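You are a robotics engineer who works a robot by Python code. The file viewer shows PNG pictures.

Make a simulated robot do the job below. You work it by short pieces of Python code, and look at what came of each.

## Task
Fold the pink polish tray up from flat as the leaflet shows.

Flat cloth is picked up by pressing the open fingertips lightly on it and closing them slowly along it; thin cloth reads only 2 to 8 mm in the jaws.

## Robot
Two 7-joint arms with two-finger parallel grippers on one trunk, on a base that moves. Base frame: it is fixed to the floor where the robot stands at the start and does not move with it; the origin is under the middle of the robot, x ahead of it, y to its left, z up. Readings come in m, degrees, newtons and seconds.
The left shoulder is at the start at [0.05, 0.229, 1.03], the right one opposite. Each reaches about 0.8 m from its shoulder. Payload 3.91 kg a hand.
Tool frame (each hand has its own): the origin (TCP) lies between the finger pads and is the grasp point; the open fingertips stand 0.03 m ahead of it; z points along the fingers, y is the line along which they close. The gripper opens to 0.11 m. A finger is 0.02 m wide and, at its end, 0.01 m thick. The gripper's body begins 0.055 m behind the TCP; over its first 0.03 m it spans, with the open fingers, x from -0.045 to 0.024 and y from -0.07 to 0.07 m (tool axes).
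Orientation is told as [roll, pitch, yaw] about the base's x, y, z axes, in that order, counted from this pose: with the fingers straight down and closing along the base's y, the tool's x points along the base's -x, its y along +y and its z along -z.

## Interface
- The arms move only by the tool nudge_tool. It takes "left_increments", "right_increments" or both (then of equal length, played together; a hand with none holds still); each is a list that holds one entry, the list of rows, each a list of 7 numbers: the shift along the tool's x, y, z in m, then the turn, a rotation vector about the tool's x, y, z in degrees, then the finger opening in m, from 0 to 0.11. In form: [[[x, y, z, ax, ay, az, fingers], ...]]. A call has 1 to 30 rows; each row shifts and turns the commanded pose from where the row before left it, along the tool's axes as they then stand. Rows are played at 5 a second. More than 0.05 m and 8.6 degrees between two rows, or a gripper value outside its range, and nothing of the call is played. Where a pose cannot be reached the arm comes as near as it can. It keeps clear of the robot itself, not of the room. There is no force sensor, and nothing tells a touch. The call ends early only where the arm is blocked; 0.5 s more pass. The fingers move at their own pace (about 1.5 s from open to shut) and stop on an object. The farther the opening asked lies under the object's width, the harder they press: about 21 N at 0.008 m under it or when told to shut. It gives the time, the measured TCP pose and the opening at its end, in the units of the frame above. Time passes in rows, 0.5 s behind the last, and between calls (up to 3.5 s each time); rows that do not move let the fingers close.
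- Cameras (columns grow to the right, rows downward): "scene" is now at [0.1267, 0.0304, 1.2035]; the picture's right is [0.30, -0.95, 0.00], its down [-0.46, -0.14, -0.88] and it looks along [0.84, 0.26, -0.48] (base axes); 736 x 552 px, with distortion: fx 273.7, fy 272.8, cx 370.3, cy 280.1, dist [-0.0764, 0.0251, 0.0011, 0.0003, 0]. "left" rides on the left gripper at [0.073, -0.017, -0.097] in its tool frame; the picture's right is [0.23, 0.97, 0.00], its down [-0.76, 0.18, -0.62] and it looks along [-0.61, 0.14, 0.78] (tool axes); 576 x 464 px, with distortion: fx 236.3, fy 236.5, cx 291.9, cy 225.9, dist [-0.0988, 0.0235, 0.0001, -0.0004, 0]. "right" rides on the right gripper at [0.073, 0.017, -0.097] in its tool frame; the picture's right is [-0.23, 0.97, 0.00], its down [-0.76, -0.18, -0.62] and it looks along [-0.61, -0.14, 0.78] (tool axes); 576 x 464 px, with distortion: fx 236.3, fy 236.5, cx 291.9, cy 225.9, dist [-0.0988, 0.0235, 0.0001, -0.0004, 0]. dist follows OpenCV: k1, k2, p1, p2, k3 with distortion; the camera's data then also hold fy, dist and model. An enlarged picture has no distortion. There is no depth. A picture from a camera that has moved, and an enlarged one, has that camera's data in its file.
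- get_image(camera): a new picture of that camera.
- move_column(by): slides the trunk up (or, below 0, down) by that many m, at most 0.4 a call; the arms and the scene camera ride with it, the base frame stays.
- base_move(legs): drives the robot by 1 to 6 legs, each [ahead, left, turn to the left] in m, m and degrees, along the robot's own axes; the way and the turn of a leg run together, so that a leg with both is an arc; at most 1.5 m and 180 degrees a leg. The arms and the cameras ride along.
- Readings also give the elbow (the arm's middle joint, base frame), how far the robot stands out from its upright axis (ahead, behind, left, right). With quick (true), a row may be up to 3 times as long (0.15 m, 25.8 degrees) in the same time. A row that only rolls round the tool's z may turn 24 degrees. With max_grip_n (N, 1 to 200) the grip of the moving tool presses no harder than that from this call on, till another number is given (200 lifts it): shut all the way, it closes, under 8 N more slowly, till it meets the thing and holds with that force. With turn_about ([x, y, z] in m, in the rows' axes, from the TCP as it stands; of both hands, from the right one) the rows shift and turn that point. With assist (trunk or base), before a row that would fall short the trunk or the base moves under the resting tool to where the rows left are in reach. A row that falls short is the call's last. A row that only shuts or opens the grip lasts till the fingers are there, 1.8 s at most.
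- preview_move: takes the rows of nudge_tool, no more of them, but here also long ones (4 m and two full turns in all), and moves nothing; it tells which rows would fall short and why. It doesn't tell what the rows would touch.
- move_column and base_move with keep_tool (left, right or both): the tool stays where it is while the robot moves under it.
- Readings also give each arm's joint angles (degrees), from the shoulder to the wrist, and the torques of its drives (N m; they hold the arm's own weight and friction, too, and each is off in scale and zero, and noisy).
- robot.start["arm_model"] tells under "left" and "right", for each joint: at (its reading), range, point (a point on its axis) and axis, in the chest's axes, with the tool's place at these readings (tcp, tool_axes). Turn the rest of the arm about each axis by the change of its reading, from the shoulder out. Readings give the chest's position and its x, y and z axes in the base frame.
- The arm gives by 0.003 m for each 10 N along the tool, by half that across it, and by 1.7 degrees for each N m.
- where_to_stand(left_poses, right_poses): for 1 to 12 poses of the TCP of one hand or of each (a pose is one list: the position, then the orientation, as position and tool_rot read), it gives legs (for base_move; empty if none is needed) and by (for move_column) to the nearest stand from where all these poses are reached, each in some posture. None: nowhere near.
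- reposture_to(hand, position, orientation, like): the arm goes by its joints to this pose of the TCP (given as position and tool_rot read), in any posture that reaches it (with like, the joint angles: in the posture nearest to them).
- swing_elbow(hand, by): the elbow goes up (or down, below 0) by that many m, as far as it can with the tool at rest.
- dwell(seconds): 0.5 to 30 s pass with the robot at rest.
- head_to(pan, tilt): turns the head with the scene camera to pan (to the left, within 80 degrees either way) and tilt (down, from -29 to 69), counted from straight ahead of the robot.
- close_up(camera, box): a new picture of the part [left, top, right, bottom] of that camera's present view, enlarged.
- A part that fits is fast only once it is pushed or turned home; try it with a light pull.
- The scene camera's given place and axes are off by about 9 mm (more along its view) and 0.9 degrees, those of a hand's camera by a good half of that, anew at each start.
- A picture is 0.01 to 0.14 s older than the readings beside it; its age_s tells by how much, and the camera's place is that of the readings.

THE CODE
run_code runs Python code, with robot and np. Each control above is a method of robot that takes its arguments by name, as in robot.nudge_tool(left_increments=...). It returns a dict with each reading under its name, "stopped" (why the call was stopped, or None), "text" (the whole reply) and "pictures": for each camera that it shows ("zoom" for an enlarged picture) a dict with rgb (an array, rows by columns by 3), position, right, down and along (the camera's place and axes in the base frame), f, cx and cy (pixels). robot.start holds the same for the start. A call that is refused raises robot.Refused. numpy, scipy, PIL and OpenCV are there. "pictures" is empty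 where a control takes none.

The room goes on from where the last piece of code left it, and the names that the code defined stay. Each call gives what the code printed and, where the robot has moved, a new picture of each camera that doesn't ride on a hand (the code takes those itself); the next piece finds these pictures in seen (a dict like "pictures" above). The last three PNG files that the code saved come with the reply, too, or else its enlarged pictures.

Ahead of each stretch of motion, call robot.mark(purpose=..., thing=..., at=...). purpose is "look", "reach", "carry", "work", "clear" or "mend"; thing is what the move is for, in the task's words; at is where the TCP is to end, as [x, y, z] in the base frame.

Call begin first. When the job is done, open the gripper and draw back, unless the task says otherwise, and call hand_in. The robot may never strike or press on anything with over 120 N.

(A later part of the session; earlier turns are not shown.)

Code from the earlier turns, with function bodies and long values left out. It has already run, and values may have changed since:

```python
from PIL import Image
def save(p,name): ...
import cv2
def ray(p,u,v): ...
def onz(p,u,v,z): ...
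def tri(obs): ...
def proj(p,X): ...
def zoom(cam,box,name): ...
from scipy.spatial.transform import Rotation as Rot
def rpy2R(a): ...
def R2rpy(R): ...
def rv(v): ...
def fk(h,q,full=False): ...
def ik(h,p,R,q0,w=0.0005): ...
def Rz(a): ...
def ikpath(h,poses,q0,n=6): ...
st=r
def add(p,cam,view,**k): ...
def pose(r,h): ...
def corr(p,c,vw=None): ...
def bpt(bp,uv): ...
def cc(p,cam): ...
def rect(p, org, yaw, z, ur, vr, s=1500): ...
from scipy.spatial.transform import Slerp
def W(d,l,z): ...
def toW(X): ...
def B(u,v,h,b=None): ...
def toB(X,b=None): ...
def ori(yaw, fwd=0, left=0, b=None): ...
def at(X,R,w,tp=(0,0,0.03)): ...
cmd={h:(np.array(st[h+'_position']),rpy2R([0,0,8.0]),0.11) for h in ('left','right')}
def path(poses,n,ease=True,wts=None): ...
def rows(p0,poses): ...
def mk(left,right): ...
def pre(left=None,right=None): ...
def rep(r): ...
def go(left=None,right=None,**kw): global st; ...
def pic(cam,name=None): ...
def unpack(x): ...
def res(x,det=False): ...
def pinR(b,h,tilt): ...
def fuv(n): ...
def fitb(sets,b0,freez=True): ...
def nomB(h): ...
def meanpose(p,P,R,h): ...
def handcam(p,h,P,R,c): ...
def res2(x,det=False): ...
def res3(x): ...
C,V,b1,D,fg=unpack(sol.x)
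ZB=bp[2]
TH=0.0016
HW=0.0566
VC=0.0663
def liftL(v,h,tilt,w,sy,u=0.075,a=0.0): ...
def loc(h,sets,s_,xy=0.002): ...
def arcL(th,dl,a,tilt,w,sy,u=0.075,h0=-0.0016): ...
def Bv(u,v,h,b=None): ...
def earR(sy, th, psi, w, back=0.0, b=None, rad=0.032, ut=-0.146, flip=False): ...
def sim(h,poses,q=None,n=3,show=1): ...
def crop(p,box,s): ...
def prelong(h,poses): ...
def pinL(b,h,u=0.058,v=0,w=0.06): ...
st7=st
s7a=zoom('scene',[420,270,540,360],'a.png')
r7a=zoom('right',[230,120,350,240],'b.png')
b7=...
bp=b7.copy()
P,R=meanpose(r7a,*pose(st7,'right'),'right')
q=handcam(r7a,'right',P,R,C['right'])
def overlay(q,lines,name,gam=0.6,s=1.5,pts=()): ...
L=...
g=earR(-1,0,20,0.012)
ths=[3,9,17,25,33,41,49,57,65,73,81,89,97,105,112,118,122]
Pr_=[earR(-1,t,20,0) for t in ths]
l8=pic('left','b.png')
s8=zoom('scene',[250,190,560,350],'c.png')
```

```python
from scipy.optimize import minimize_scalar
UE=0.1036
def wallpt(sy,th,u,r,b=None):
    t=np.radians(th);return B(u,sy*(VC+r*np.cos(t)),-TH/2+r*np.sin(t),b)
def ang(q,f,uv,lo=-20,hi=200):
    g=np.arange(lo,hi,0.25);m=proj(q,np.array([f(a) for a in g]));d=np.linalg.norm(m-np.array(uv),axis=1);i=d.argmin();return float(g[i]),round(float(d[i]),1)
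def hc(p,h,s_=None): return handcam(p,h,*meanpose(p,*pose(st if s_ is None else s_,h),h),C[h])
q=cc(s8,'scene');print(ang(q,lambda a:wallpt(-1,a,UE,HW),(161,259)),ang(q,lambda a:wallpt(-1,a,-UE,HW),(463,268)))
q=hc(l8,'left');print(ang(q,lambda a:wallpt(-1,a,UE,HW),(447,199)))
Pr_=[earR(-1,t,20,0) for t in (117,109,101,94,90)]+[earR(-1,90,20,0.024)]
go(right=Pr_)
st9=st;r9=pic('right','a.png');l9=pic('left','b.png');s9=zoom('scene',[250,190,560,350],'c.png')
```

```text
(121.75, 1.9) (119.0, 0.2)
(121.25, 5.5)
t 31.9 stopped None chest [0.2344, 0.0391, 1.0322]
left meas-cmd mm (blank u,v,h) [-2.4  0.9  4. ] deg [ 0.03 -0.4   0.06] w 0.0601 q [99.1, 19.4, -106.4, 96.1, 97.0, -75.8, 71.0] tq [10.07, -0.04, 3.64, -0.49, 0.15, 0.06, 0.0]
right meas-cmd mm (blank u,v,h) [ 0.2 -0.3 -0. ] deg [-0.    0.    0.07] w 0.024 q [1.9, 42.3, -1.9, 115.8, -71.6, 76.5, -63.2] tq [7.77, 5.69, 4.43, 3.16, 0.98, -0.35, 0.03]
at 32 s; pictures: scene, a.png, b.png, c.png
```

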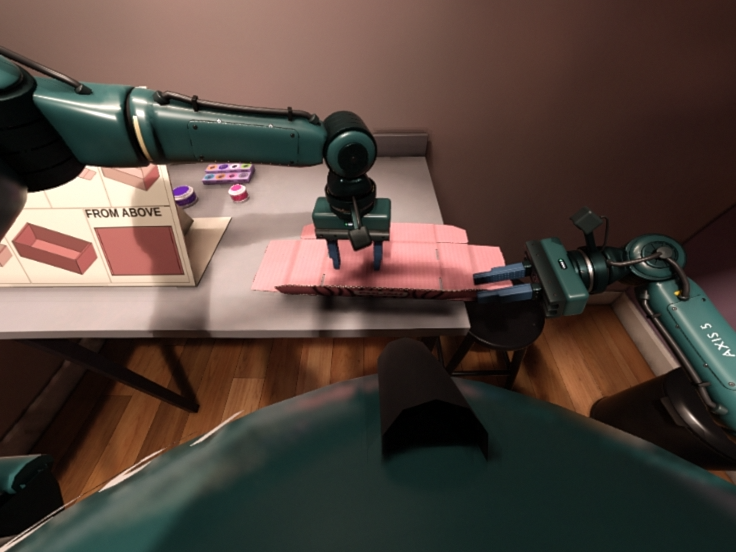

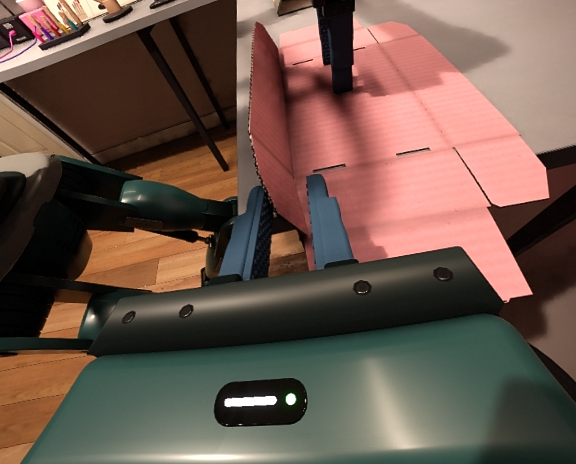

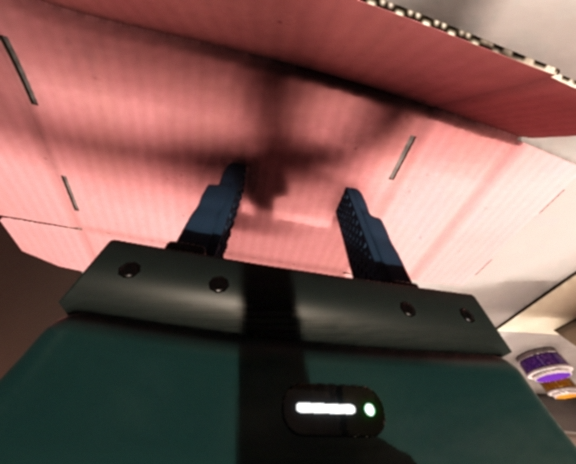

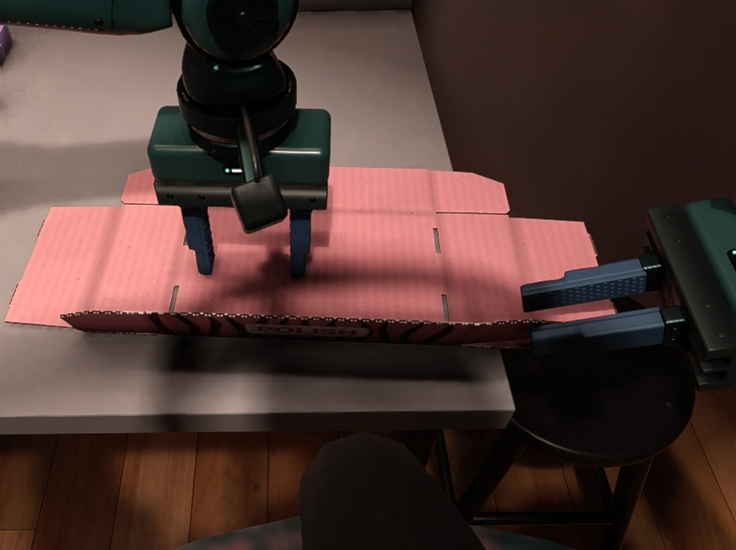

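```python
r9a=zoom('right',[225,110,345,240],'a.png')
q=hc(r9,'right');print(ang(q,lambda a:wallpt(-1,a,-UE,HW),(249,140)))
q=cc(s9,'scene');print(ang(q,lambda a:wallpt(-1,a,.1653,.1056-VC),(61,317)))
def earpt(sy,su,th,ph,l,r,b=None):
    # ear on wall sy, end su, wall angle th, ear angle ph; l along ear, r up the wall
    t=np.radians(th);p=np.radians(ph);n=np.array([-sy*np.sin(t),np.cos(t)])
    return B(su*(UE+l*np.cos(p)),sy*(VC+r*np.cos(t))+n[0]*l*np.sin(p),-TH/2+r*np.sin(t)+n[1]*l*np.sin(p),b)
EAR=[(0,.002),(.058,.002),(.0617,.005),(.0617,.0393),(.0371,.0525),(0,.055),(0,.002)]
def wallL(sy,th,pl=0,pr=0,b=None):
    return [[wallpt(sy,th,u,r,b) for u,r in ((UE,0),(UE,HW),(-UE,HW),(-UE,0),(UE,0))],[earpt(sy,1,th,pl,l,r,b) for l,r in EAR],[earpt(sy,-1,th,pr,l,r,b) for l,r in EAR]]
overlay(hc(r9,'right'),wallL(-1,74),'b.png',s=2)
```

```text
(65.5, 4.4)
(67.75, 0.9)
at 32 s; pictures: a.png, b.png
```

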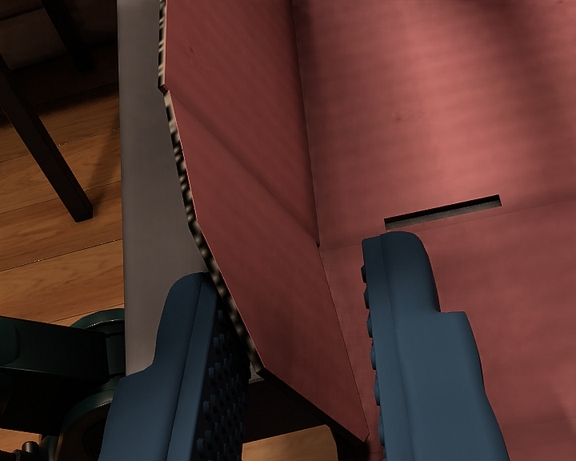

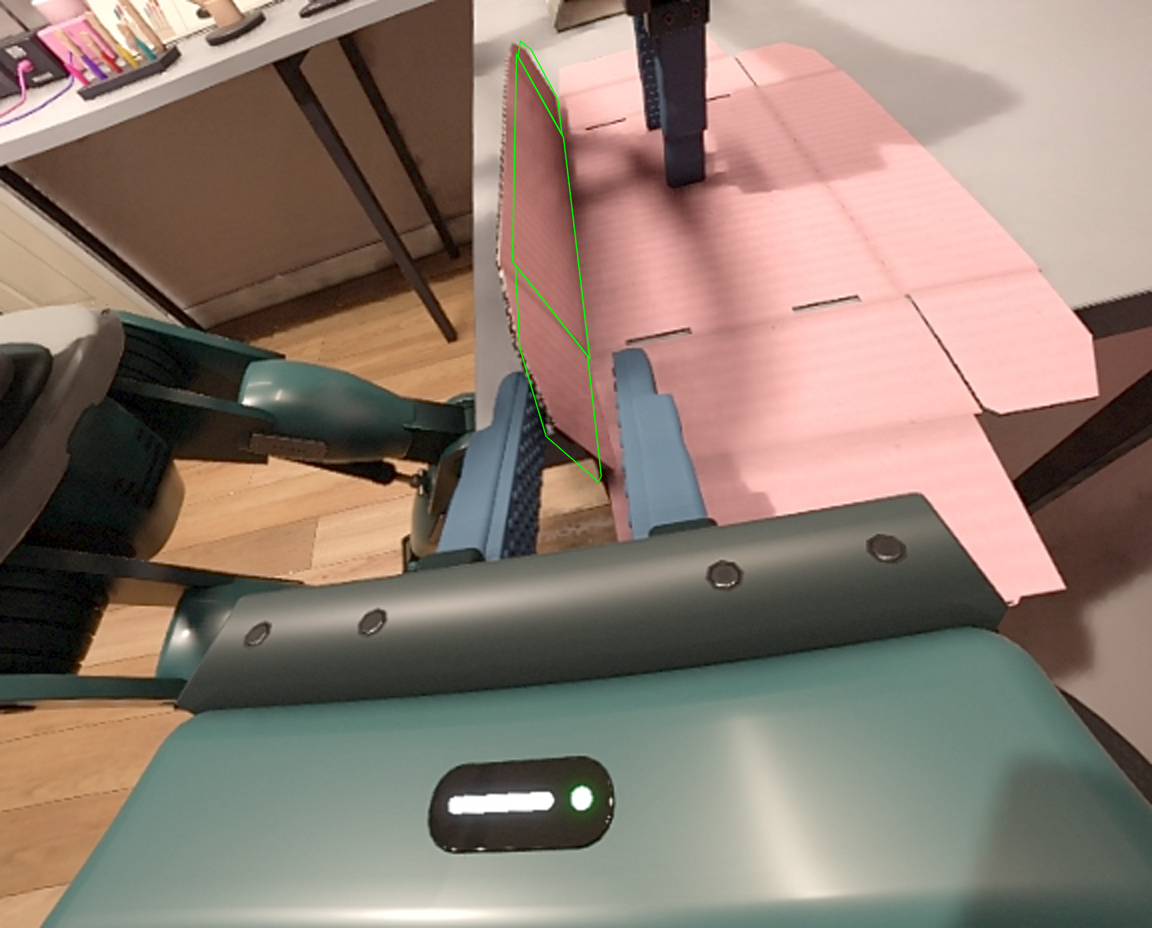

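```python
print('pin',toB(cmd['left'][0]))
def E2(sy,t,w,back=0,psi=10): return earR(sy,t,psi,w,back,rad=0.037,ut=-0.149)
Pr_=path([cmd['right'],E2(-1,90,0.016)],2,ease=False)+[E2(-1,90,0)]+[E2(-1,t,0) for t in (94,102,110,118,126,134,141,147,151,152,152,152)]
pre(right=Pr_)
robot.mark(purpose='work',thing='near long wall of the tray',at=[float(x) for x in Pr_[-1][0]])
go(right=Pr_)
st10=st;r10=pic('right','a.png');l10=pic('left','b.png');s10=zoom('scene',[250,190,560,350],'c.png')
```

```text
pin [ 0.0459 -0.0023  0.026 ]
every row is in reach
t 35.8 stopped None chest [0.235, 0.0376, 1.0306]
left meas-cmd mm (blank u,v,h) [-2.2  0.8  4. ] deg [-0.06 -0.51  0.26] w 0.0602 q [99.0, 19.4, -106.5, 96.1, 96.9, -75.7, 71.2] tq [10.28, -0.73, 3.89, -0.02, 0.42, -0.09, -0.12]
right meas-cmd mm (blank u,v,h) [-1.1 -2.5  5.1] deg [ 0.89 -0.95  0.69] w 0.0035 q [13.9, 41.3, -15.7, 92.5, -51.5, 83.1, -23.0] tq [6.52, 6.1, 2.34, 0.52, -1.32, -1.35, 0.42]
at 36 s; pictures: scene, a.png, b.png, c.png
```

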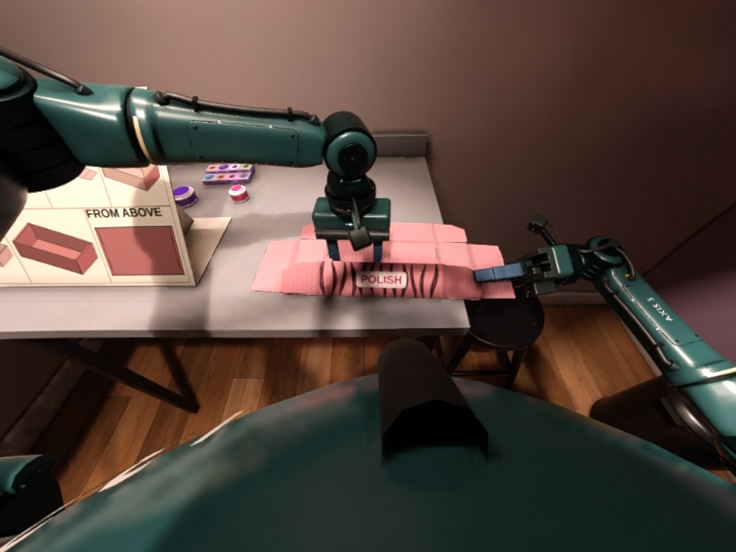

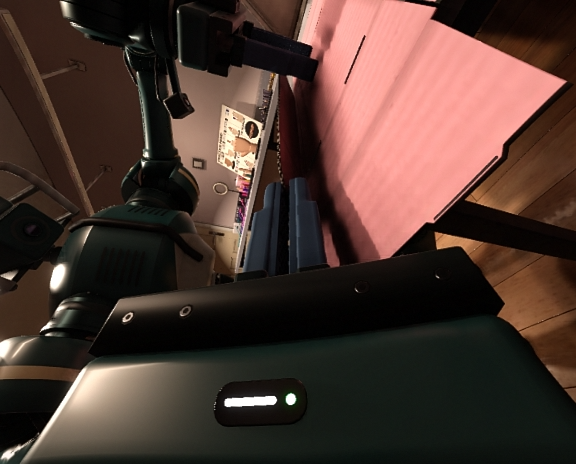

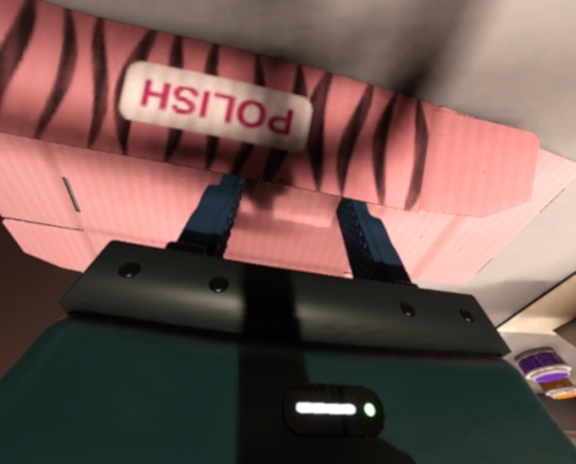

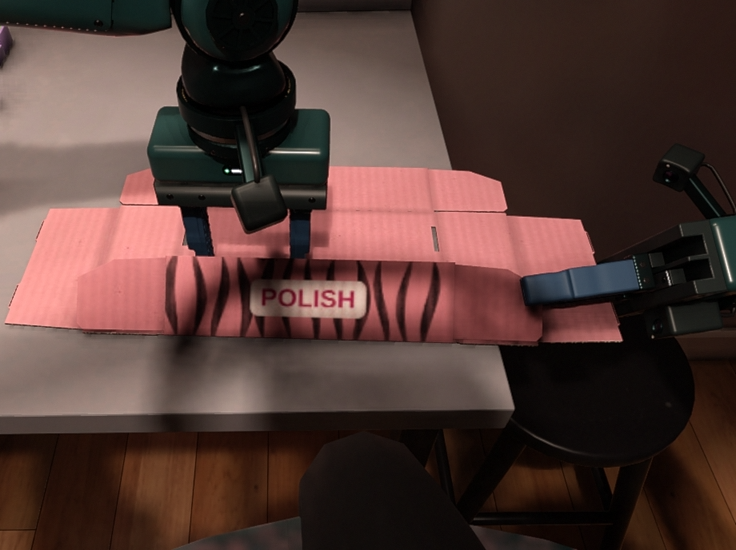

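```python
q=hc(l10,'left');print(ang(q,lambda a:wallpt(-1,a,UE,HW),(424,211)),ang(q,lambda a:wallpt(-1,a,.1407,.0525),(480,219)))
q=cc(s10,'scene');print(ang(q,lambda a:wallpt(-1,a,UE,HW),(166,257)),ang(q,lambda a:wallpt(-1,a,-UE,HW),(455,263)))
r10a=zoom('right',[230,40,400,280],'a.png')
overlay(hc(r10a,'right'),wallL(-1,142),'a.png',s=1.8,gam=0.5)
overlay(hc(l10,'left'),wallL(-1,142),'b.png',s=1.8)
z=zoom('scene',[450,235,570,315],'c.png')
```

```text
(137.75, 2.2) (139.75, 0.1)
(140.25, 1.9) (142.25, 1.1)
at 36 s; pictures: a.png, b.png, c.png
```

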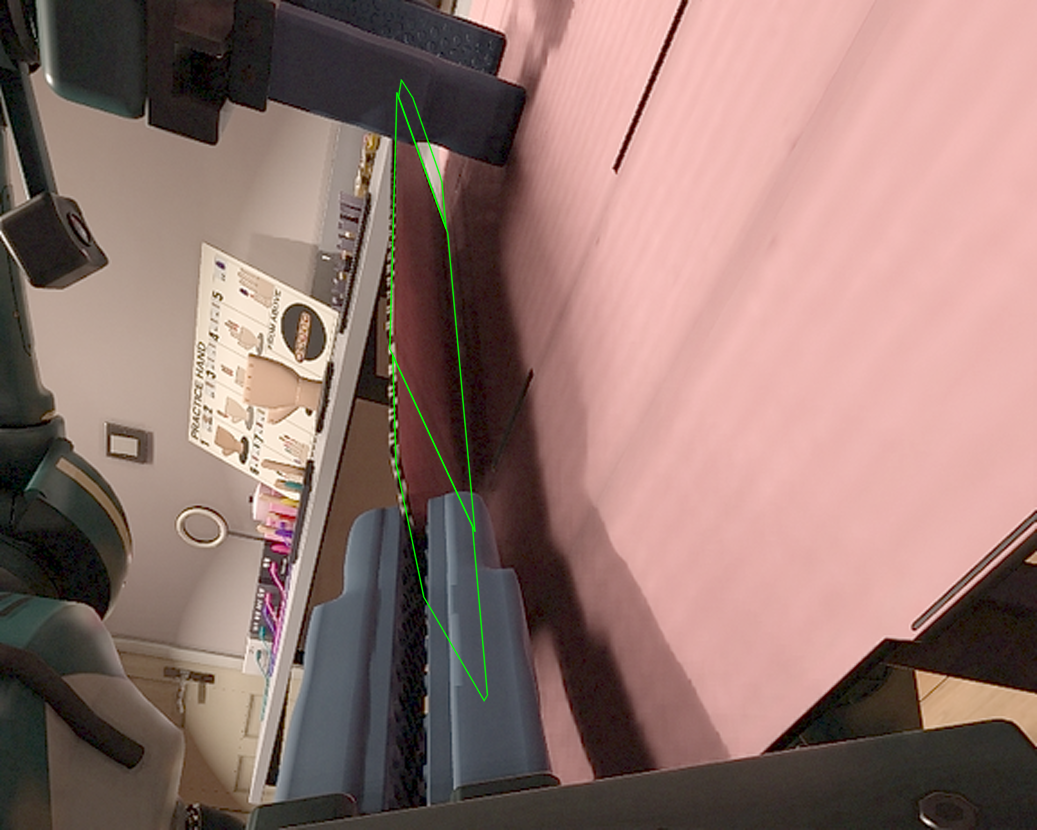

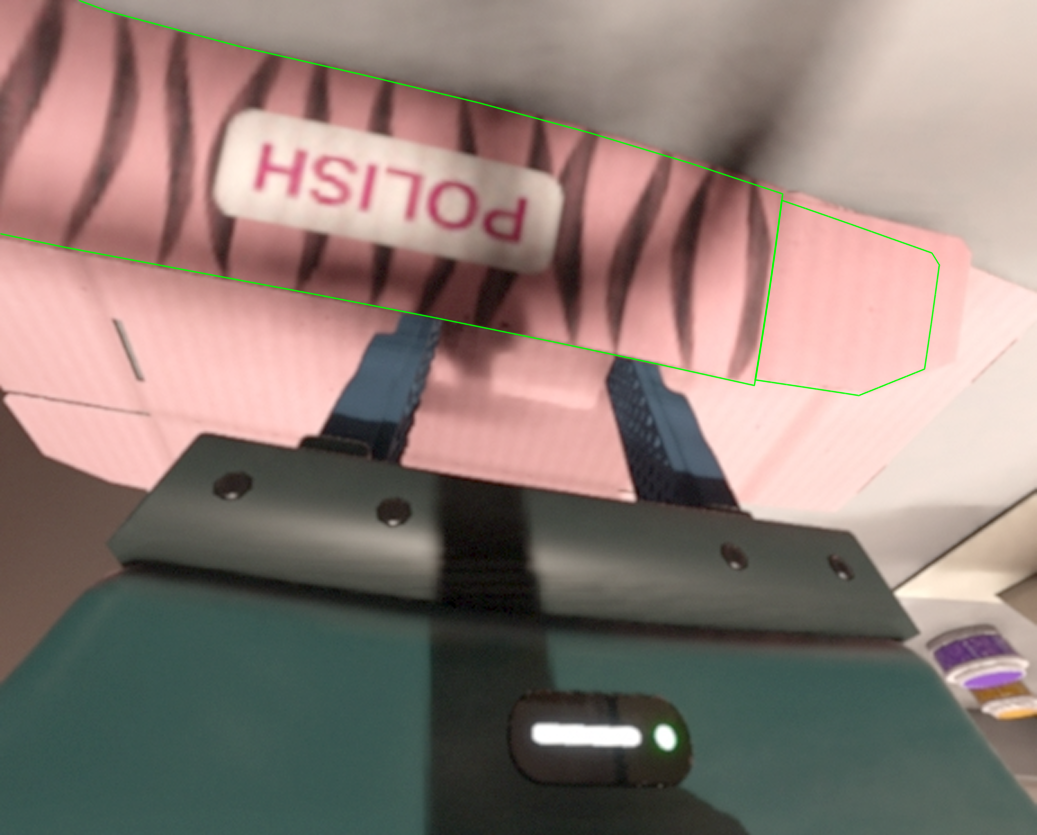

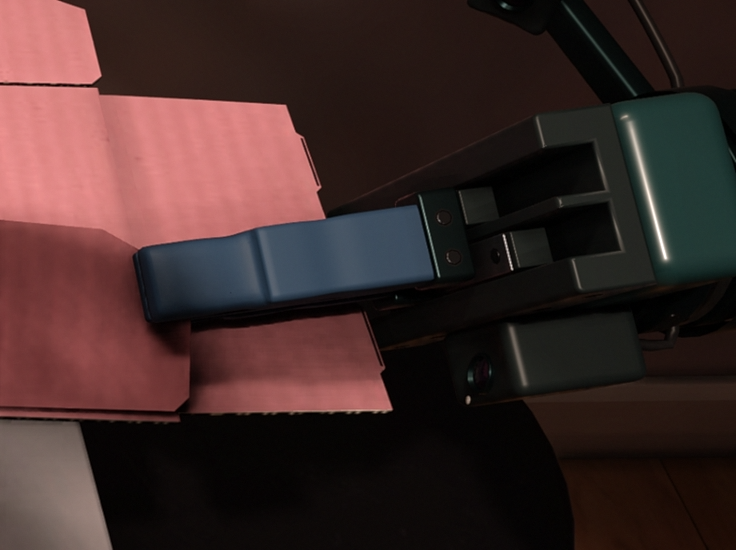

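```python
Pr_=[E2(-1,t,0) for t in (147,139,131,123,115,107,99,91,85,82)]+[E2(-1,82,0.026)]
go(right=Pr_)
st11=st;r11=pic('right','a.png');r11a=zoom('right',[225,110,345,240],'b.png');s11=zoom('scene',[250,190,560,350],'c.png')
```

```text
t 39.2 stopped None chest [0.2346, 0.0388, 1.0298]
left meas-cmd mm (blank u,v,h) [-1.7  1.7  3.7] deg [ 0.01 -0.2  -0.34] w 0.0602 q [99.1, 19.4, -106.3, 96.1, 97.2, -76.0, 70.7] tq [9.76, 0.29, 3.45, -1.52, -0.18, 0.3, 0.11]
right meas-cmd mm (blank u,v,h) [-0.2 -1.2 -1.3] deg [-0.05 -0.12 -0.03] w 0.0261 q [-3.5, 37.4, 2.8, 113.5, -65.4, 76.6, -78.2] tq [6.72, 5.03, 3.88, 3.53, 0.94, -0.24, -0.04]
at 39 s; pictures: scene, a.png, b.png, c.png
```

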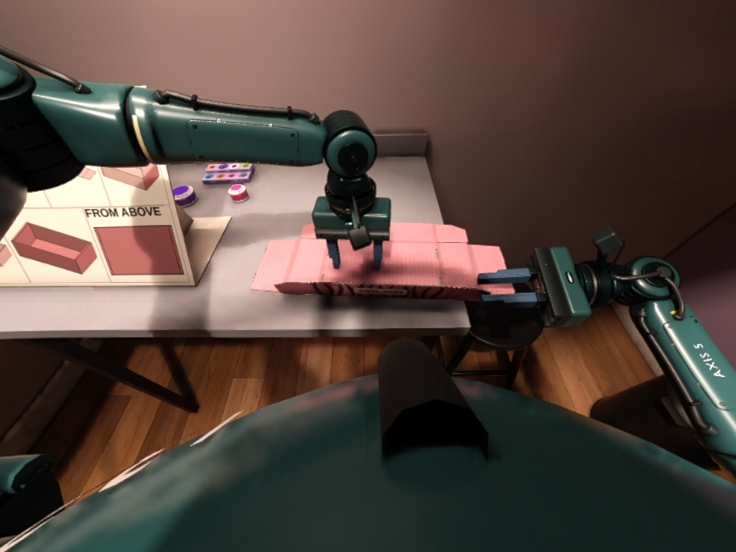

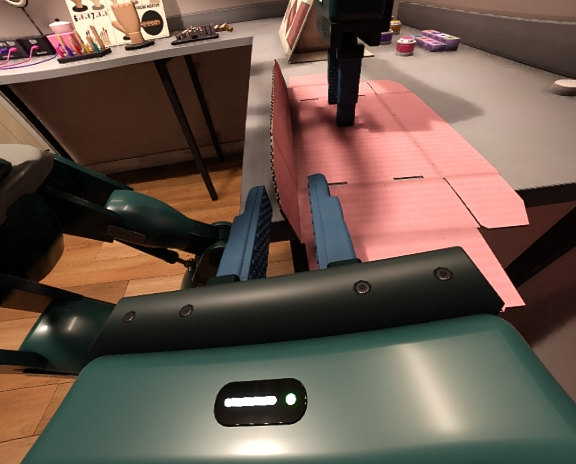

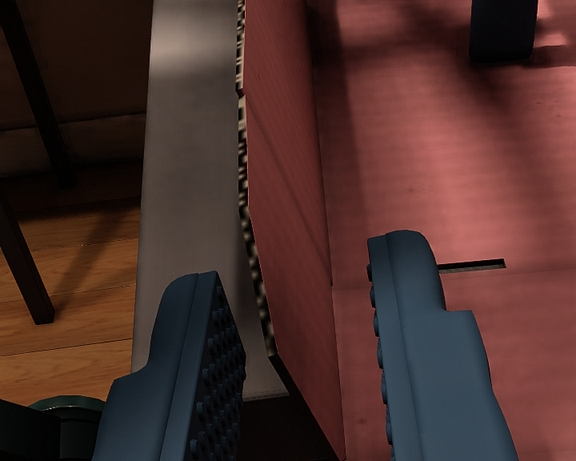

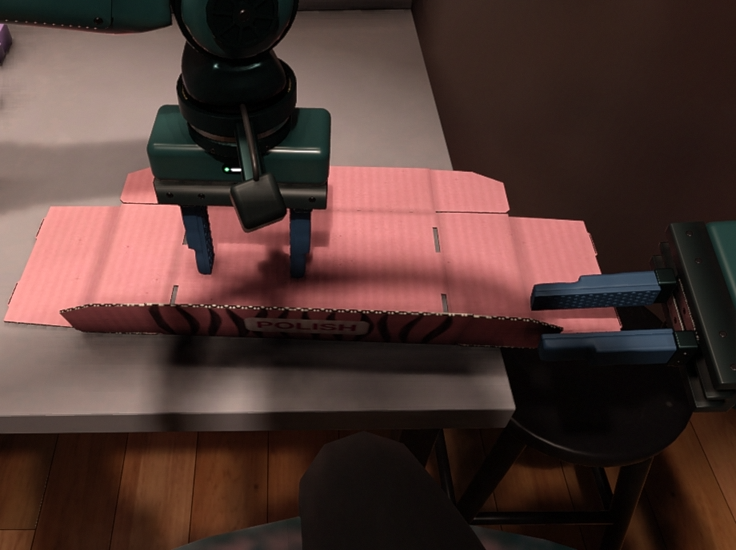

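```python
b11=fitb([(s11,'scene',dict(inNL=(4,321),inFL=(49,207),inFR=(583,221),tipFR=(504,182),slitFR=(435,211),slotFR=(437,239),chFR=(473,172),tipFL=(127,175)))],bp,False)
bp=b11
q=cc(s11,'scene');print(ang(q,lambda a:wallpt(-1,a,.1653,.1056-VC),(60,311)),ang(q,lambda a:wallpt(-1,a,-.1653,.1056-VC),(562,327)))
q=hc(r11a,'right');print(ang(q,lambda a:wallpt(-1,a,-UE,HW),(241,92)),ang(q,lambda a:wallpt(-1,a,-.1653,.1056-VC),(273,357)))
pf=E2(1,0,0.026,0.036)
Pr_=path([cmd['right'],E2(-1,82,0.026,0.034)],3)
mid=E2(1,50,0.026,0.05);mid=(B(-0.235,0.01,0.045)+0*mid[0],mid[1],0.026)
print(toB(cmd['right'][0]),toB(pf[0]))
```

```text
blank W [0.1245 0.1304 0.7816] yaw -3.24 rms 0.75
(74.25, 0.1) (75.0, 1.3)
(75.0, 2.7) (74.0, 2.1)
[-0.1787 -0.0717  0.041 ] [-0.214   0.1148 -0.0008]
at 39 s; pictures: none, as the robot has not moved
```

```python
def free(u,v,h,al,psi,w):
    # horizontal right hand, camera direction al deg from -v over the top
    t=np.radians(al);er=Bv(0,-np.cos(t),np.sin(t));eu=Bv(1,0,0);s=np.radians(psi)
    z=eu*np.cos(s)-er*np.sin(s);x=er*np.cos(s)+eu*np.sin(s)
    return at(B(u,v,h),np.stack([x,np.cross(z,x),z],1),w)
pf=E2(1,0,0.024,0.03,8)
Pr_=path([cmd['right'],E2(-1,82,0.026,0.030),free(-0.186,0.0,0.056,122,9,0.024),free(-0.184,0.085,0.045,165,8,0.024),(pf[0]+np.array([0,0,0.012]),pf[1],pf[2]),pf],19,wts=[2,4.5,4.5,2.4,1])
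pre(right=Pr_)
pre(right=Pr_[:20]+[E2(1,0,0.02,0,8)]+[E2(1,t,0,0,8) for t in range(8,72,8)])
```

```text
Traceback (most recent call last):
  File "code49", line 9, in <module>
    pre(right=Pr_)
    ~~~^^^^^^^^^^^
  File "code19", line 41, in pre
    k,E=mk(left,right);print(robot.preview_move(**k)['text'])
        ~~^^^^^^^^^^^^
  File "code19", line 38, in mk
    a=np.array(k[h+'_increments'][0]);assert np.linalg.norm(a[:,:3],axis=1).max()<0.05 and np.linalg.norm(a[:,3:6],axis=1).max()<8.6,(h,np.linalg.norm(a[:,:3],axis=1).max(),np.linalg.norm(a[:,3:6],axis=1).max())
                                             ^^^^^^^^^^^^^^^^^^^^^^^^^^^^^^^^^^^^^^^^^^^^^^^^^^^^^^^^^^^^^^^^^^^^^^^^^^^^^^^^^^^^^^^
AssertionError: ('right', np.float64(0.020411107921519744), np.float64(9.049946665542972))
at 39 s; pictures: none, as the robot has not moved
```

```python
def apath(poses,n,**k):
    while True:
        P=path(poses,n,**k);a=np.array(rows(poses[0],P))
        if np.linalg.norm(a[:,:3],axis=1).max()<0.049 and np.linalg.norm(a[:,3:6],axis=1).max()<8.5: return P
        n+=1
Pr_=apath([cmd['right'],E2(-1,82,0.026,0.030),free(-0.186,0.0,0.056,122,9,0.024),free(-0.184,0.085,0.045,165,8,0.024),(pf[0]+np.array([0,0,0.012]),pf[1],pf[2]),pf],18,wts=[2,4.5,4.8,2.2,1]);print(len(Pr_))
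pre(right=Pr_)
prelong('right',Pr_[1::2]+[pf,E2(1,0,0.02,0,8)]+[E2(1,t,0,0,8) for t in range(17,137,17)])
```

```text
20
every row is in reach
every row is in reach
at 39 s; pictures: scene
```

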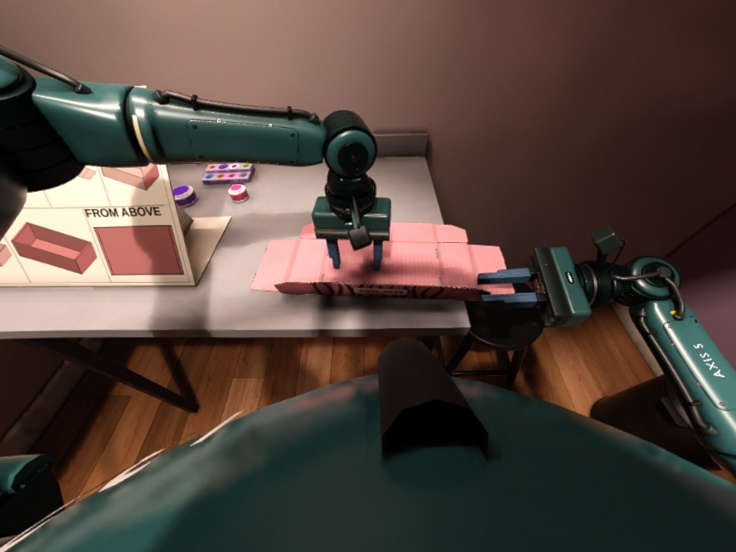

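```python
gf=E2(1,0,0.014,0,8)
Pr_=Pr_+path([pf,gf],3)
robot.mark(purpose='reach',thing='right ear of the far long wall',at=[float(x) for x in gf[0]])
go(right=Pr_)
st12=st;r12a=zoom('right',[220,110,360,240],'a.png');s12=zoom('scene',[420,200,560,300],'b.png')
L=wallL(1,0)
P,R=meanpose(r12a,*pose(st,'right'),'right');print('meas-cmd',(toB(P)-toB(cmd['right'][0]))*1000)
overlay(hc(r12a,'right'),L,'a.png',pts=[P+R@[.0098,sy*.008,.03] for sy in (1,-1)])
overlay(cc(s12,'scene'),L,'b.png',pts=[P+R@[sx*.0098,sy*.008,.03] for sy in (1,-1) for sx in (1,-1)])
```

```text
t 44.4 stopped None chest [0.235, 0.0391, 1.0314]
left meas-cmd mm (blank u,v,h) [-1.7  1.8  3.7] deg [ 0.01 -0.2  -0.14] w 0.0602 q [99.0, 19.4, -106.4, 96.1, 97.1, -75.9, 70.8] tq [9.79, 0.3, 3.35, -1.23, -0.16, 0.29, 0.06]
right meas-cmd mm (blank u,v,h) [1.1 1.2 0.7] deg [ 0.02 -0.1   0.14] w 0.0144 q [44.6, 26.7, -29.7, 43.3, -51.6, 96.1, -9.1] tq [14.42, 4.22, 4.11, 3.45, 1.05, 0.17, -0.07]
meas-cmd [1.3774 0.9189 0.6944]
at 44 s; pictures: scene, a.png, b.png
```

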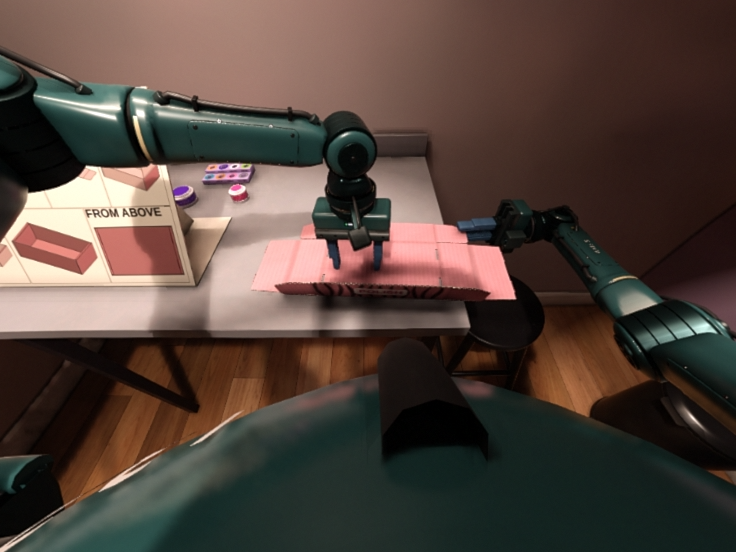

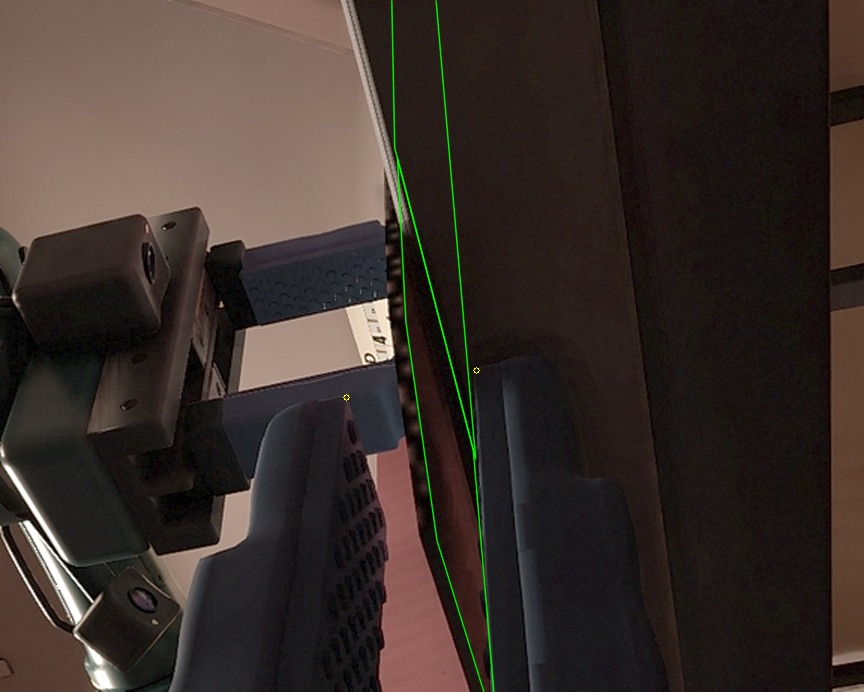

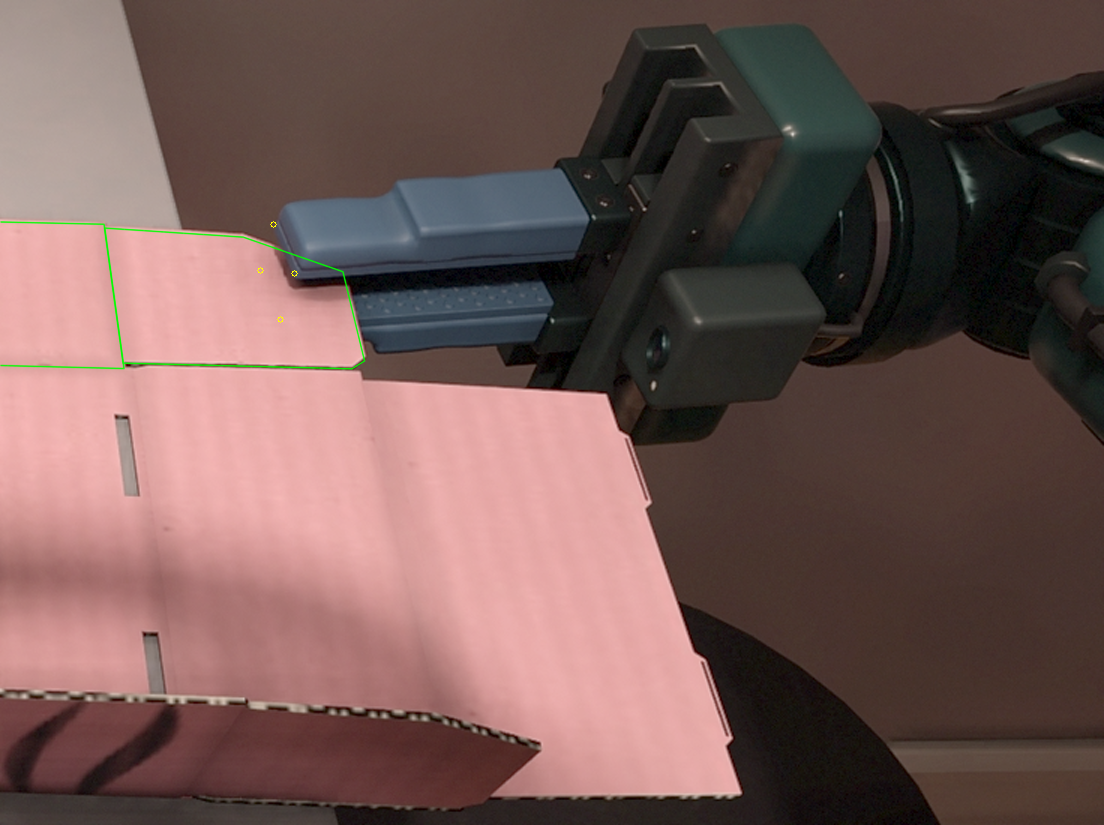

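```python
Pr_=[E2(1,0,0,0,8)]+[E2(1,t,0,0,8) for t in (3,9,17,25,33,41,49,57,65,73,81,89,97,105,113,121,128,134,138,139.5,139.5)]
robot.mark(purpose='work',thing='far long wall of the tray',at=[float(x) for x in Pr_[-1][0]])
go(right=Pr_)
s13=zoom('scene',[250,190,560,350],'a.png');r13=pic('right','b.png');st13=st
```

```text
t 49.4 stopped None chest [0.2349, 0.0391, 1.0313]
left meas-cmd mm (blank u,v,h) [-1.9  1.9  3.7] deg [ 0.02 -0.3  -0.04] w 0.0601 q [99.1, 19.3, -106.4, 96.1, 97.1, -75.8, 70.9] tq [9.56, 0.37, 3.26, -1.08, -0.09, 0.1, 0.02]
right meas-cmd mm (blank u,v,h) [ 0.1 -0.3 -0.1] deg [ 0.28 -0.15 -0.24] w 0.0012 q [14.8, 29.8, -4.2, 90.0, -67.2, 78.2, -125.7] tq [9.1, 4.74, 3.34, 3.66, 0.47, -0.11, -0.18]
at 50 s; pictures: scene, a.png, b.png
```

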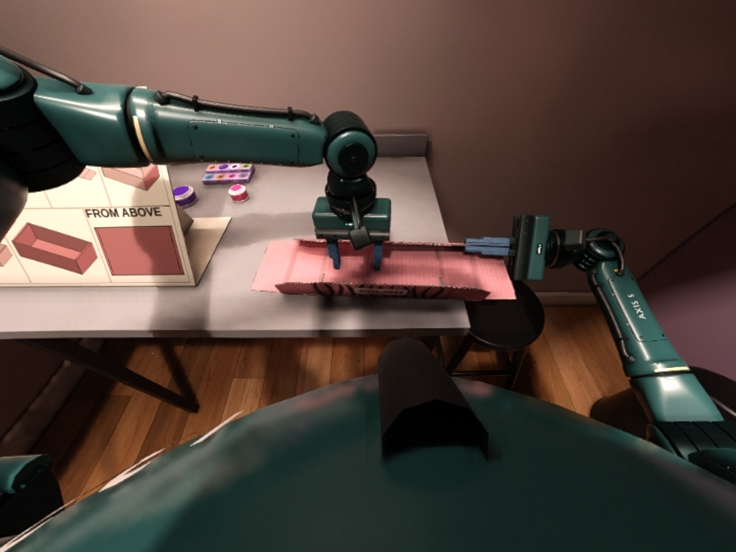

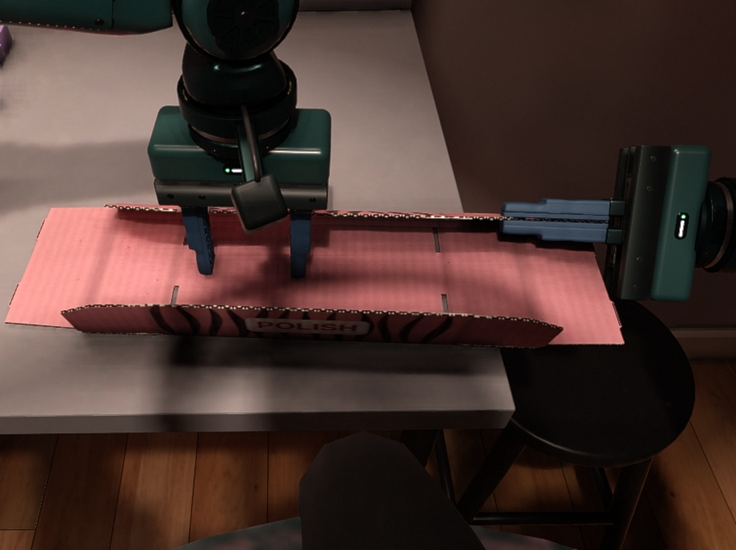

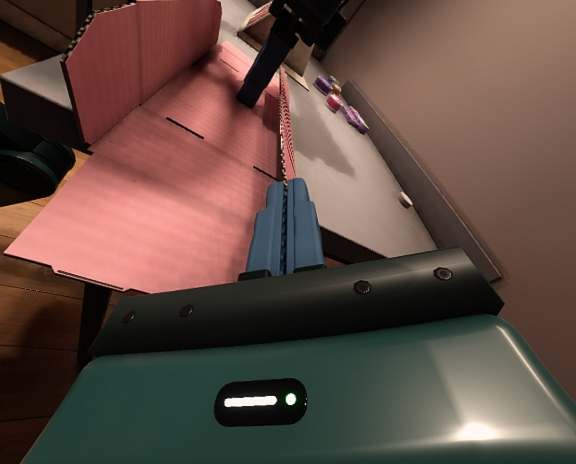

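```python
from matplotlib.path import Path as MP
```

```text
Traceback (most recent call last):
  File "code53", line 2, in <module>
    from matplotlib.path import Path as MP
ModuleNotFoundError: No module named 'matplotlib'
at 50 s; pictures: none, as the robot has not moved
```

```python
def fingerpts(w,sides=(1,-1)):
    P=[]
    for s in sides:
        for z in np.arange(0.03,-0.0551,-0.002):
            t=0.009 if z>0.029 else 0.011 if z>0.001 else 0.016 if z>-0.04 else 0.021;hx=0.01 if z>-0.04 else 0.013
            for x in np.linspace(-hx,hx,5):
                for y in np.linspace(0,t,3): P.append((x,s*(w/2+y),z))
    return np.array(P)
EP=np.array(EAR[:-1],np.float32)*1000
def inpoly(poly,pts): return np.array([cv2.pointPolygonTest(poly,(float(a*1000),float(b*1000)),False)>=0 for a,b in pts])
def earpush(sy,su,th,ph,R,w=0.004,l=0.043,r=0.02,gap=0.0):
    o=earpt(sy,su,th,ph,0,0);el=earpt(sy,su,th,ph,1,0)-o;er=earpt(sy,su,th,ph,0,1)-o;n=earpt(sy,su,th,ph+90,1,0)-o
    P,_,_=at(o+el*l+er*r,R,w);X=P+fingerpts(w)@R.T-o
    m=inpoly(EP,np.stack([X@el,X@er],1));d=(X@n)[m].max()
    return (P-n*(d+TH/2+gap),R,w)
def tipB(p): return toB(p[0]+p[1]@[0,0,0.03])
def sweep(sy,su,R,phs,**k):
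    return [earpush(sy,su,np.interp(ph,[0,30,60,90,138],[75,78,78,75,69]),ph,R(ph) if callable(R) else R,**k) for ph in phs]
Rr=ori(0,0,35)
PH=[4,16,30,45,60,75,90,104,116,126,133,137,137]
for p in sweep(1,-1,Rr,PH): print(tipB(p))
def qw(poses,w0,step=0.004):
    # opening only changes in steps of at least 4 mm
    out=[];w=w0;wf=poses[-1][2]
    for p in poses:
        if abs(p[2]-w)>=step and (abs(p[2]-wf)>=step or p[2]==wf): w=p[2]
        out.append((p[0],p[1],w))
    return out
A1=[E2(1,t,0,0,8) for t in (135,127,119,111,103,95,87,81,78)]+[E2(1,78,0.022,0,8)]
s0_=earpush(1,-1,75,0,Rr,gap=0.006)
Rm=Slerp([0,1],Rot.from_matrix([A1[-1][1],Rr]))
A2=qw(apath([A1[-1],E2(1,78,0.022,0.024,8),at(B(-0.186,0.088,0.04),Rm(0.4).as_matrix(),0.004),at(B(-0.172,0.103,0.03),Rm(0.75).as_matrix(),0.004),s0_],14,wts=[1.6,4,3.6,2.6]),0.022)
print(len(A2),[round(p[2],3) for p in A2])
prelong('right',A1[2::2]+A2[1::2]+[A2[-1]]+sweep(1,-1,Rr,[45,90,137])+[at(B(-0.19,0,0.03),Rr,0.004)]+sweep(-1,-1,Rr,[0,45,90,137]))
sim('right',[A1[-1],A2[5],A2[-1]]+sweep(1,-1,Rr,[137])+sweep(-1,-1,Rr,[0,137]),n=5);
```

```text
[-0.1477  0.0852  0.0149]
[-0.1492  0.0737  0.018 ]
[-0.1487  0.0627  0.0204]
[-0.1452  0.0516  0.0228]
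[-0.138   0.0413  0.025 ]
[-0.1273  0.0339  0.0276]
[-0.1139  0.0299  0.0296]
[-0.1046  0.0294  0.0312]
[-0.0958  0.0308  0.032 ]
[-0.0884  0.0333  0.0321]
[-0.0833  0.0359  0.0318]
[-0.0804  0.0377  0.0315]
[-0.0804  0.0377  0.0315]
19 [0.022, 0.022, 0.022, 0.022, 0.018, 0.018, 0.011, 0.011, 0.011, 0.004, 0.004, 0.004, 0.004, 0.004, 0.004, 0.004, 0.004, 0.004, 0.004]
every row is in reach
[ 31.  33. -17.  75. -61.  84. -68.] 0.0 0.0 [ 0.202 -0.394 -0.215]
[ 39.  35. -19.  68. -65.  95. -84.] 0.0 0.0 [ 0.227 -0.399 -0.19 ]
[  50.   35.  -35.   85.  -98.   92. -144.] 0.0 0.0 [ 0.26  -0.397 -0.156]
[  47.   32.  -37.  101. -100.   91. -128.] 0.0 0.0 [ 0.258 -0.385 -0.17 ]
[  24.   54.  -24.  130.  -94.   84. -124.] 0.0 0.0 [ 0.143 -0.475 -0.165]
[  39.   38.  -35.  119. -100.   90. -118.] 0.0 0.0 [ 0.222 -0.412 -0.183]
at 50 s; pictures: scene
```

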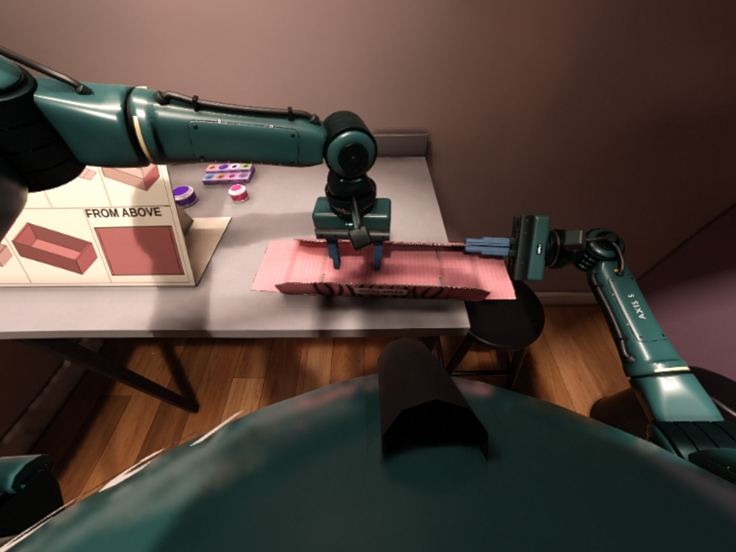

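```python
from scipy.spatial import cKDTree
def boxpts(lo,hi,s=0.005):
    g=[np.linspace(a,b,max(2,int((b-a)/s)+1)) for a,b in zip(lo,hi)];G=np.stack(np.meshgrid(*g,indexing='ij'),-1).reshape(-1,3)
    return G[((np.abs(G-lo)<1e-9)|(np.abs(G-hi)<1e-9)).any(1)]
def bodypts(h):
    s=1 if h=='left' else -1
    return np.r_[boxpts(np.array([-.024,-.066,-.11]),np.array([.024,.066,-.055])),boxpts(np.array([-.048,-.022,-.11]),np.array([-.024,.022,-.06])),boxpts(np.array([.052,-s*.017-.02,-.13]),np.array([.1,-s*.017+.02,-.078])),boxpts(np.array([-.045,-.045,-.2]),np.array([.045,.045,-.11]),.01)]
BP={h:bodypts(h) for h in ('left','right')}
UB=0.1062;LO=0.0575;LS=0.005;LI=0.0545
def flapsh(a0,a1,a2):
    # (s inward, h) of base crease, top of outer wall, end of strip, tip of inner panel
    P=[np.array([0,-TH/2])];a=0
    for l,da in ((LO,a0),(LS,a1),(LI,a2)):
        a+=np.radians(da);P.append(P[-1]+l*np.array([-np.cos(a),np.sin(a)]))
    return np.array(P)
def flapL(su,a0,a1,a2,b=None):
    P=flapsh(a0,a1,a2);f=lambda i,v:B(su*(UB-P[i,0]),v,P[i,1],b)
    return [[f(0,.0668),f(1,.0668),f(1,-.0668),f(0,-.0668),f(0,.0668)],[f(1,.064),f(2,.064),f(3,.0608),f(3,-.0608),f(2,-.064),f(1,-.064)],[f(2,.064),f(2,-.064)]]
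def fill(L,s=0.003):
    L=np.array(L);c=L.mean(0);out=[]
    for i in range(len(L)):
        a,b=L[i],L[(i+1)%len(L)];n=max(2,int(np.linalg.norm(b-a)/s));E=np.linspace(a,b,n)
        for t in np.linspace(0,1,max(2,int(max(np.linalg.norm(a-c),np.linalg.norm(b-c))/s))): out.append(E*(1-t)+c*t)
    return np.concatenate(out)
def card(wN=75,wF=75,e=(0,0,0,0),fL=(0,0,0),fR=(0,0,0),b=None):
    Ls=wallL(-1,wN,e[0],e[1],b)+wallL(1,wF,e[2],e[3],b)+flapL(1,*fL,b)[:2]+flapL(-1,*fR,b)[:2]+[[B(u,v,0,b) for u,v in ((UB,VC),(UB,-VC),(-UB,-VC),(-UB,VC))]]
    return cKDTree(np.concatenate([fill(L) for L in Ls]))
def clear(h,poses,tree):
    return [(round(tree.query(p[0]+fingerpts(p[2])@p[1].T)[0].min()*1000),round(tree.query(p[0]+BP[h]@p[1].T)[0].min()*1000)) for p in poses]
def hh(pl,pr):
    t=cKDTree(pl[0]+np.r_[BP['left'],fingerpts(pl[2])]@pl[1].T);return round(t.query(pr[0]+np.r_[BP['right'],fingerpts(pr[2])]@pr[1].T)[0].min()*1000)
RE=0.024
s0_=earpush(1,-1,75,0,Rr,gap=0.006,r=RE)
A2=qw(apath([A1[-1],E2(1,78,0.022,0.026,8),at(B(-0.189,0.088,0.042),Rm(0.4).as_matrix(),0.004),at(B(-0.175,0.106,0.032),Rm(0.78).as_matrix(),0.004),s0_],14,wts=[1.6,4,3.8,2.4]),0.022,0.008)
print(len(A2),clear('right',A2,card()),[round(p[2],3) for p in A2])
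S1=sweep(1,-1,Rr,PH,r=RE);print([hh(cmd['left'],p) for p in S1[-4:]])
```

```text
19 [(8, 29), (8, 38), (11, 46), (14, 51), (17, 57), (20, 64), (23, 70), (25, 75), (27, 79), (25, 83), (24, 85), (23, 85), (22, 84), (22, 82), (21, 79), (19, 73), (16, 67), (11, 61), (7, 56)] [0.022, 0.022, 0.022, 0.022, 0.022, 0.022, 0.022, 0.022, 0.022, 0.004, 0.004, 0.004, 0.004, 0.004, 0.004, 0.004, 0.004, 0.004, 0.004]
[63, 58, 55, 55]
at 50 s; pictures: none, as the robot has not moved
```

```python
go(right=A1)
robot.mark(purpose='reach',thing='far right ear of the tray',at=[float(x) for x in s0_[0]])
go(right=A2)
s14=zoom('scene',[250,190,560,350],'a.png');r14=pic('right','b.png');st14=st
overlay(cc(s14,'scene'),wallL(1,75)+wallL(-1,75),'a.png')
overlay(hc(r14,'right'),wallL(1,75)+wallL(-1,75),'b.png')
```

```text
t 52.0 stopped None chest [0.235, 0.0398, 1.0305]
left meas-cmd mm (blank u,v,h) [-1.9  2.   3.7] deg [ 0.12 -0.29 -0.04] w 0.0601 q [99.1, 19.4, -106.3, 96.1, 97.2, -75.9, 71.0] tq [9.54, 0.34, 3.15, -1.07, -0.1, 0.11, -0.02]
right meas-cmd mm (blank u,v,h) [ 1.  -1.  -0.8] deg [ 0.22 -0.07  0.08] w 0.0221 q [31.0, 33.2, -17.3, 75.0, -61.2, 84.1, -68.0] tq [12.67, 4.28, 4.14, 3.96, 0.96, -0.17, -0.07]
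t 56.3 stopped None chest [0.235, 0.0398, 1.0301]
left meas-cmd mm (blank u,v,h) [-1.9  2.   3.7] deg [ 0.12 -0.29 -0.04] w 0.0602 q [99.1, 19.4, -106.3, 96.1, 97.2, -75.9, 71.0] tq [9.69, 0.19, 3.14, -1.33, -0.11, 0.11, -0.02]
right meas-cmd mm (blank u,v,h) [ 1.5  0.7 -1.9] deg [ 0.01 -0.1   0.14] w 0.0041 q [50.0, 34.5, -34.4, 85.1, -97.7, 92.5, -143.5] tq [13.64, 3.26, 5.57, 3.4, 0.66, -0.2, 0.02]
at 56 s; pictures: scene, a.png, b.png
```

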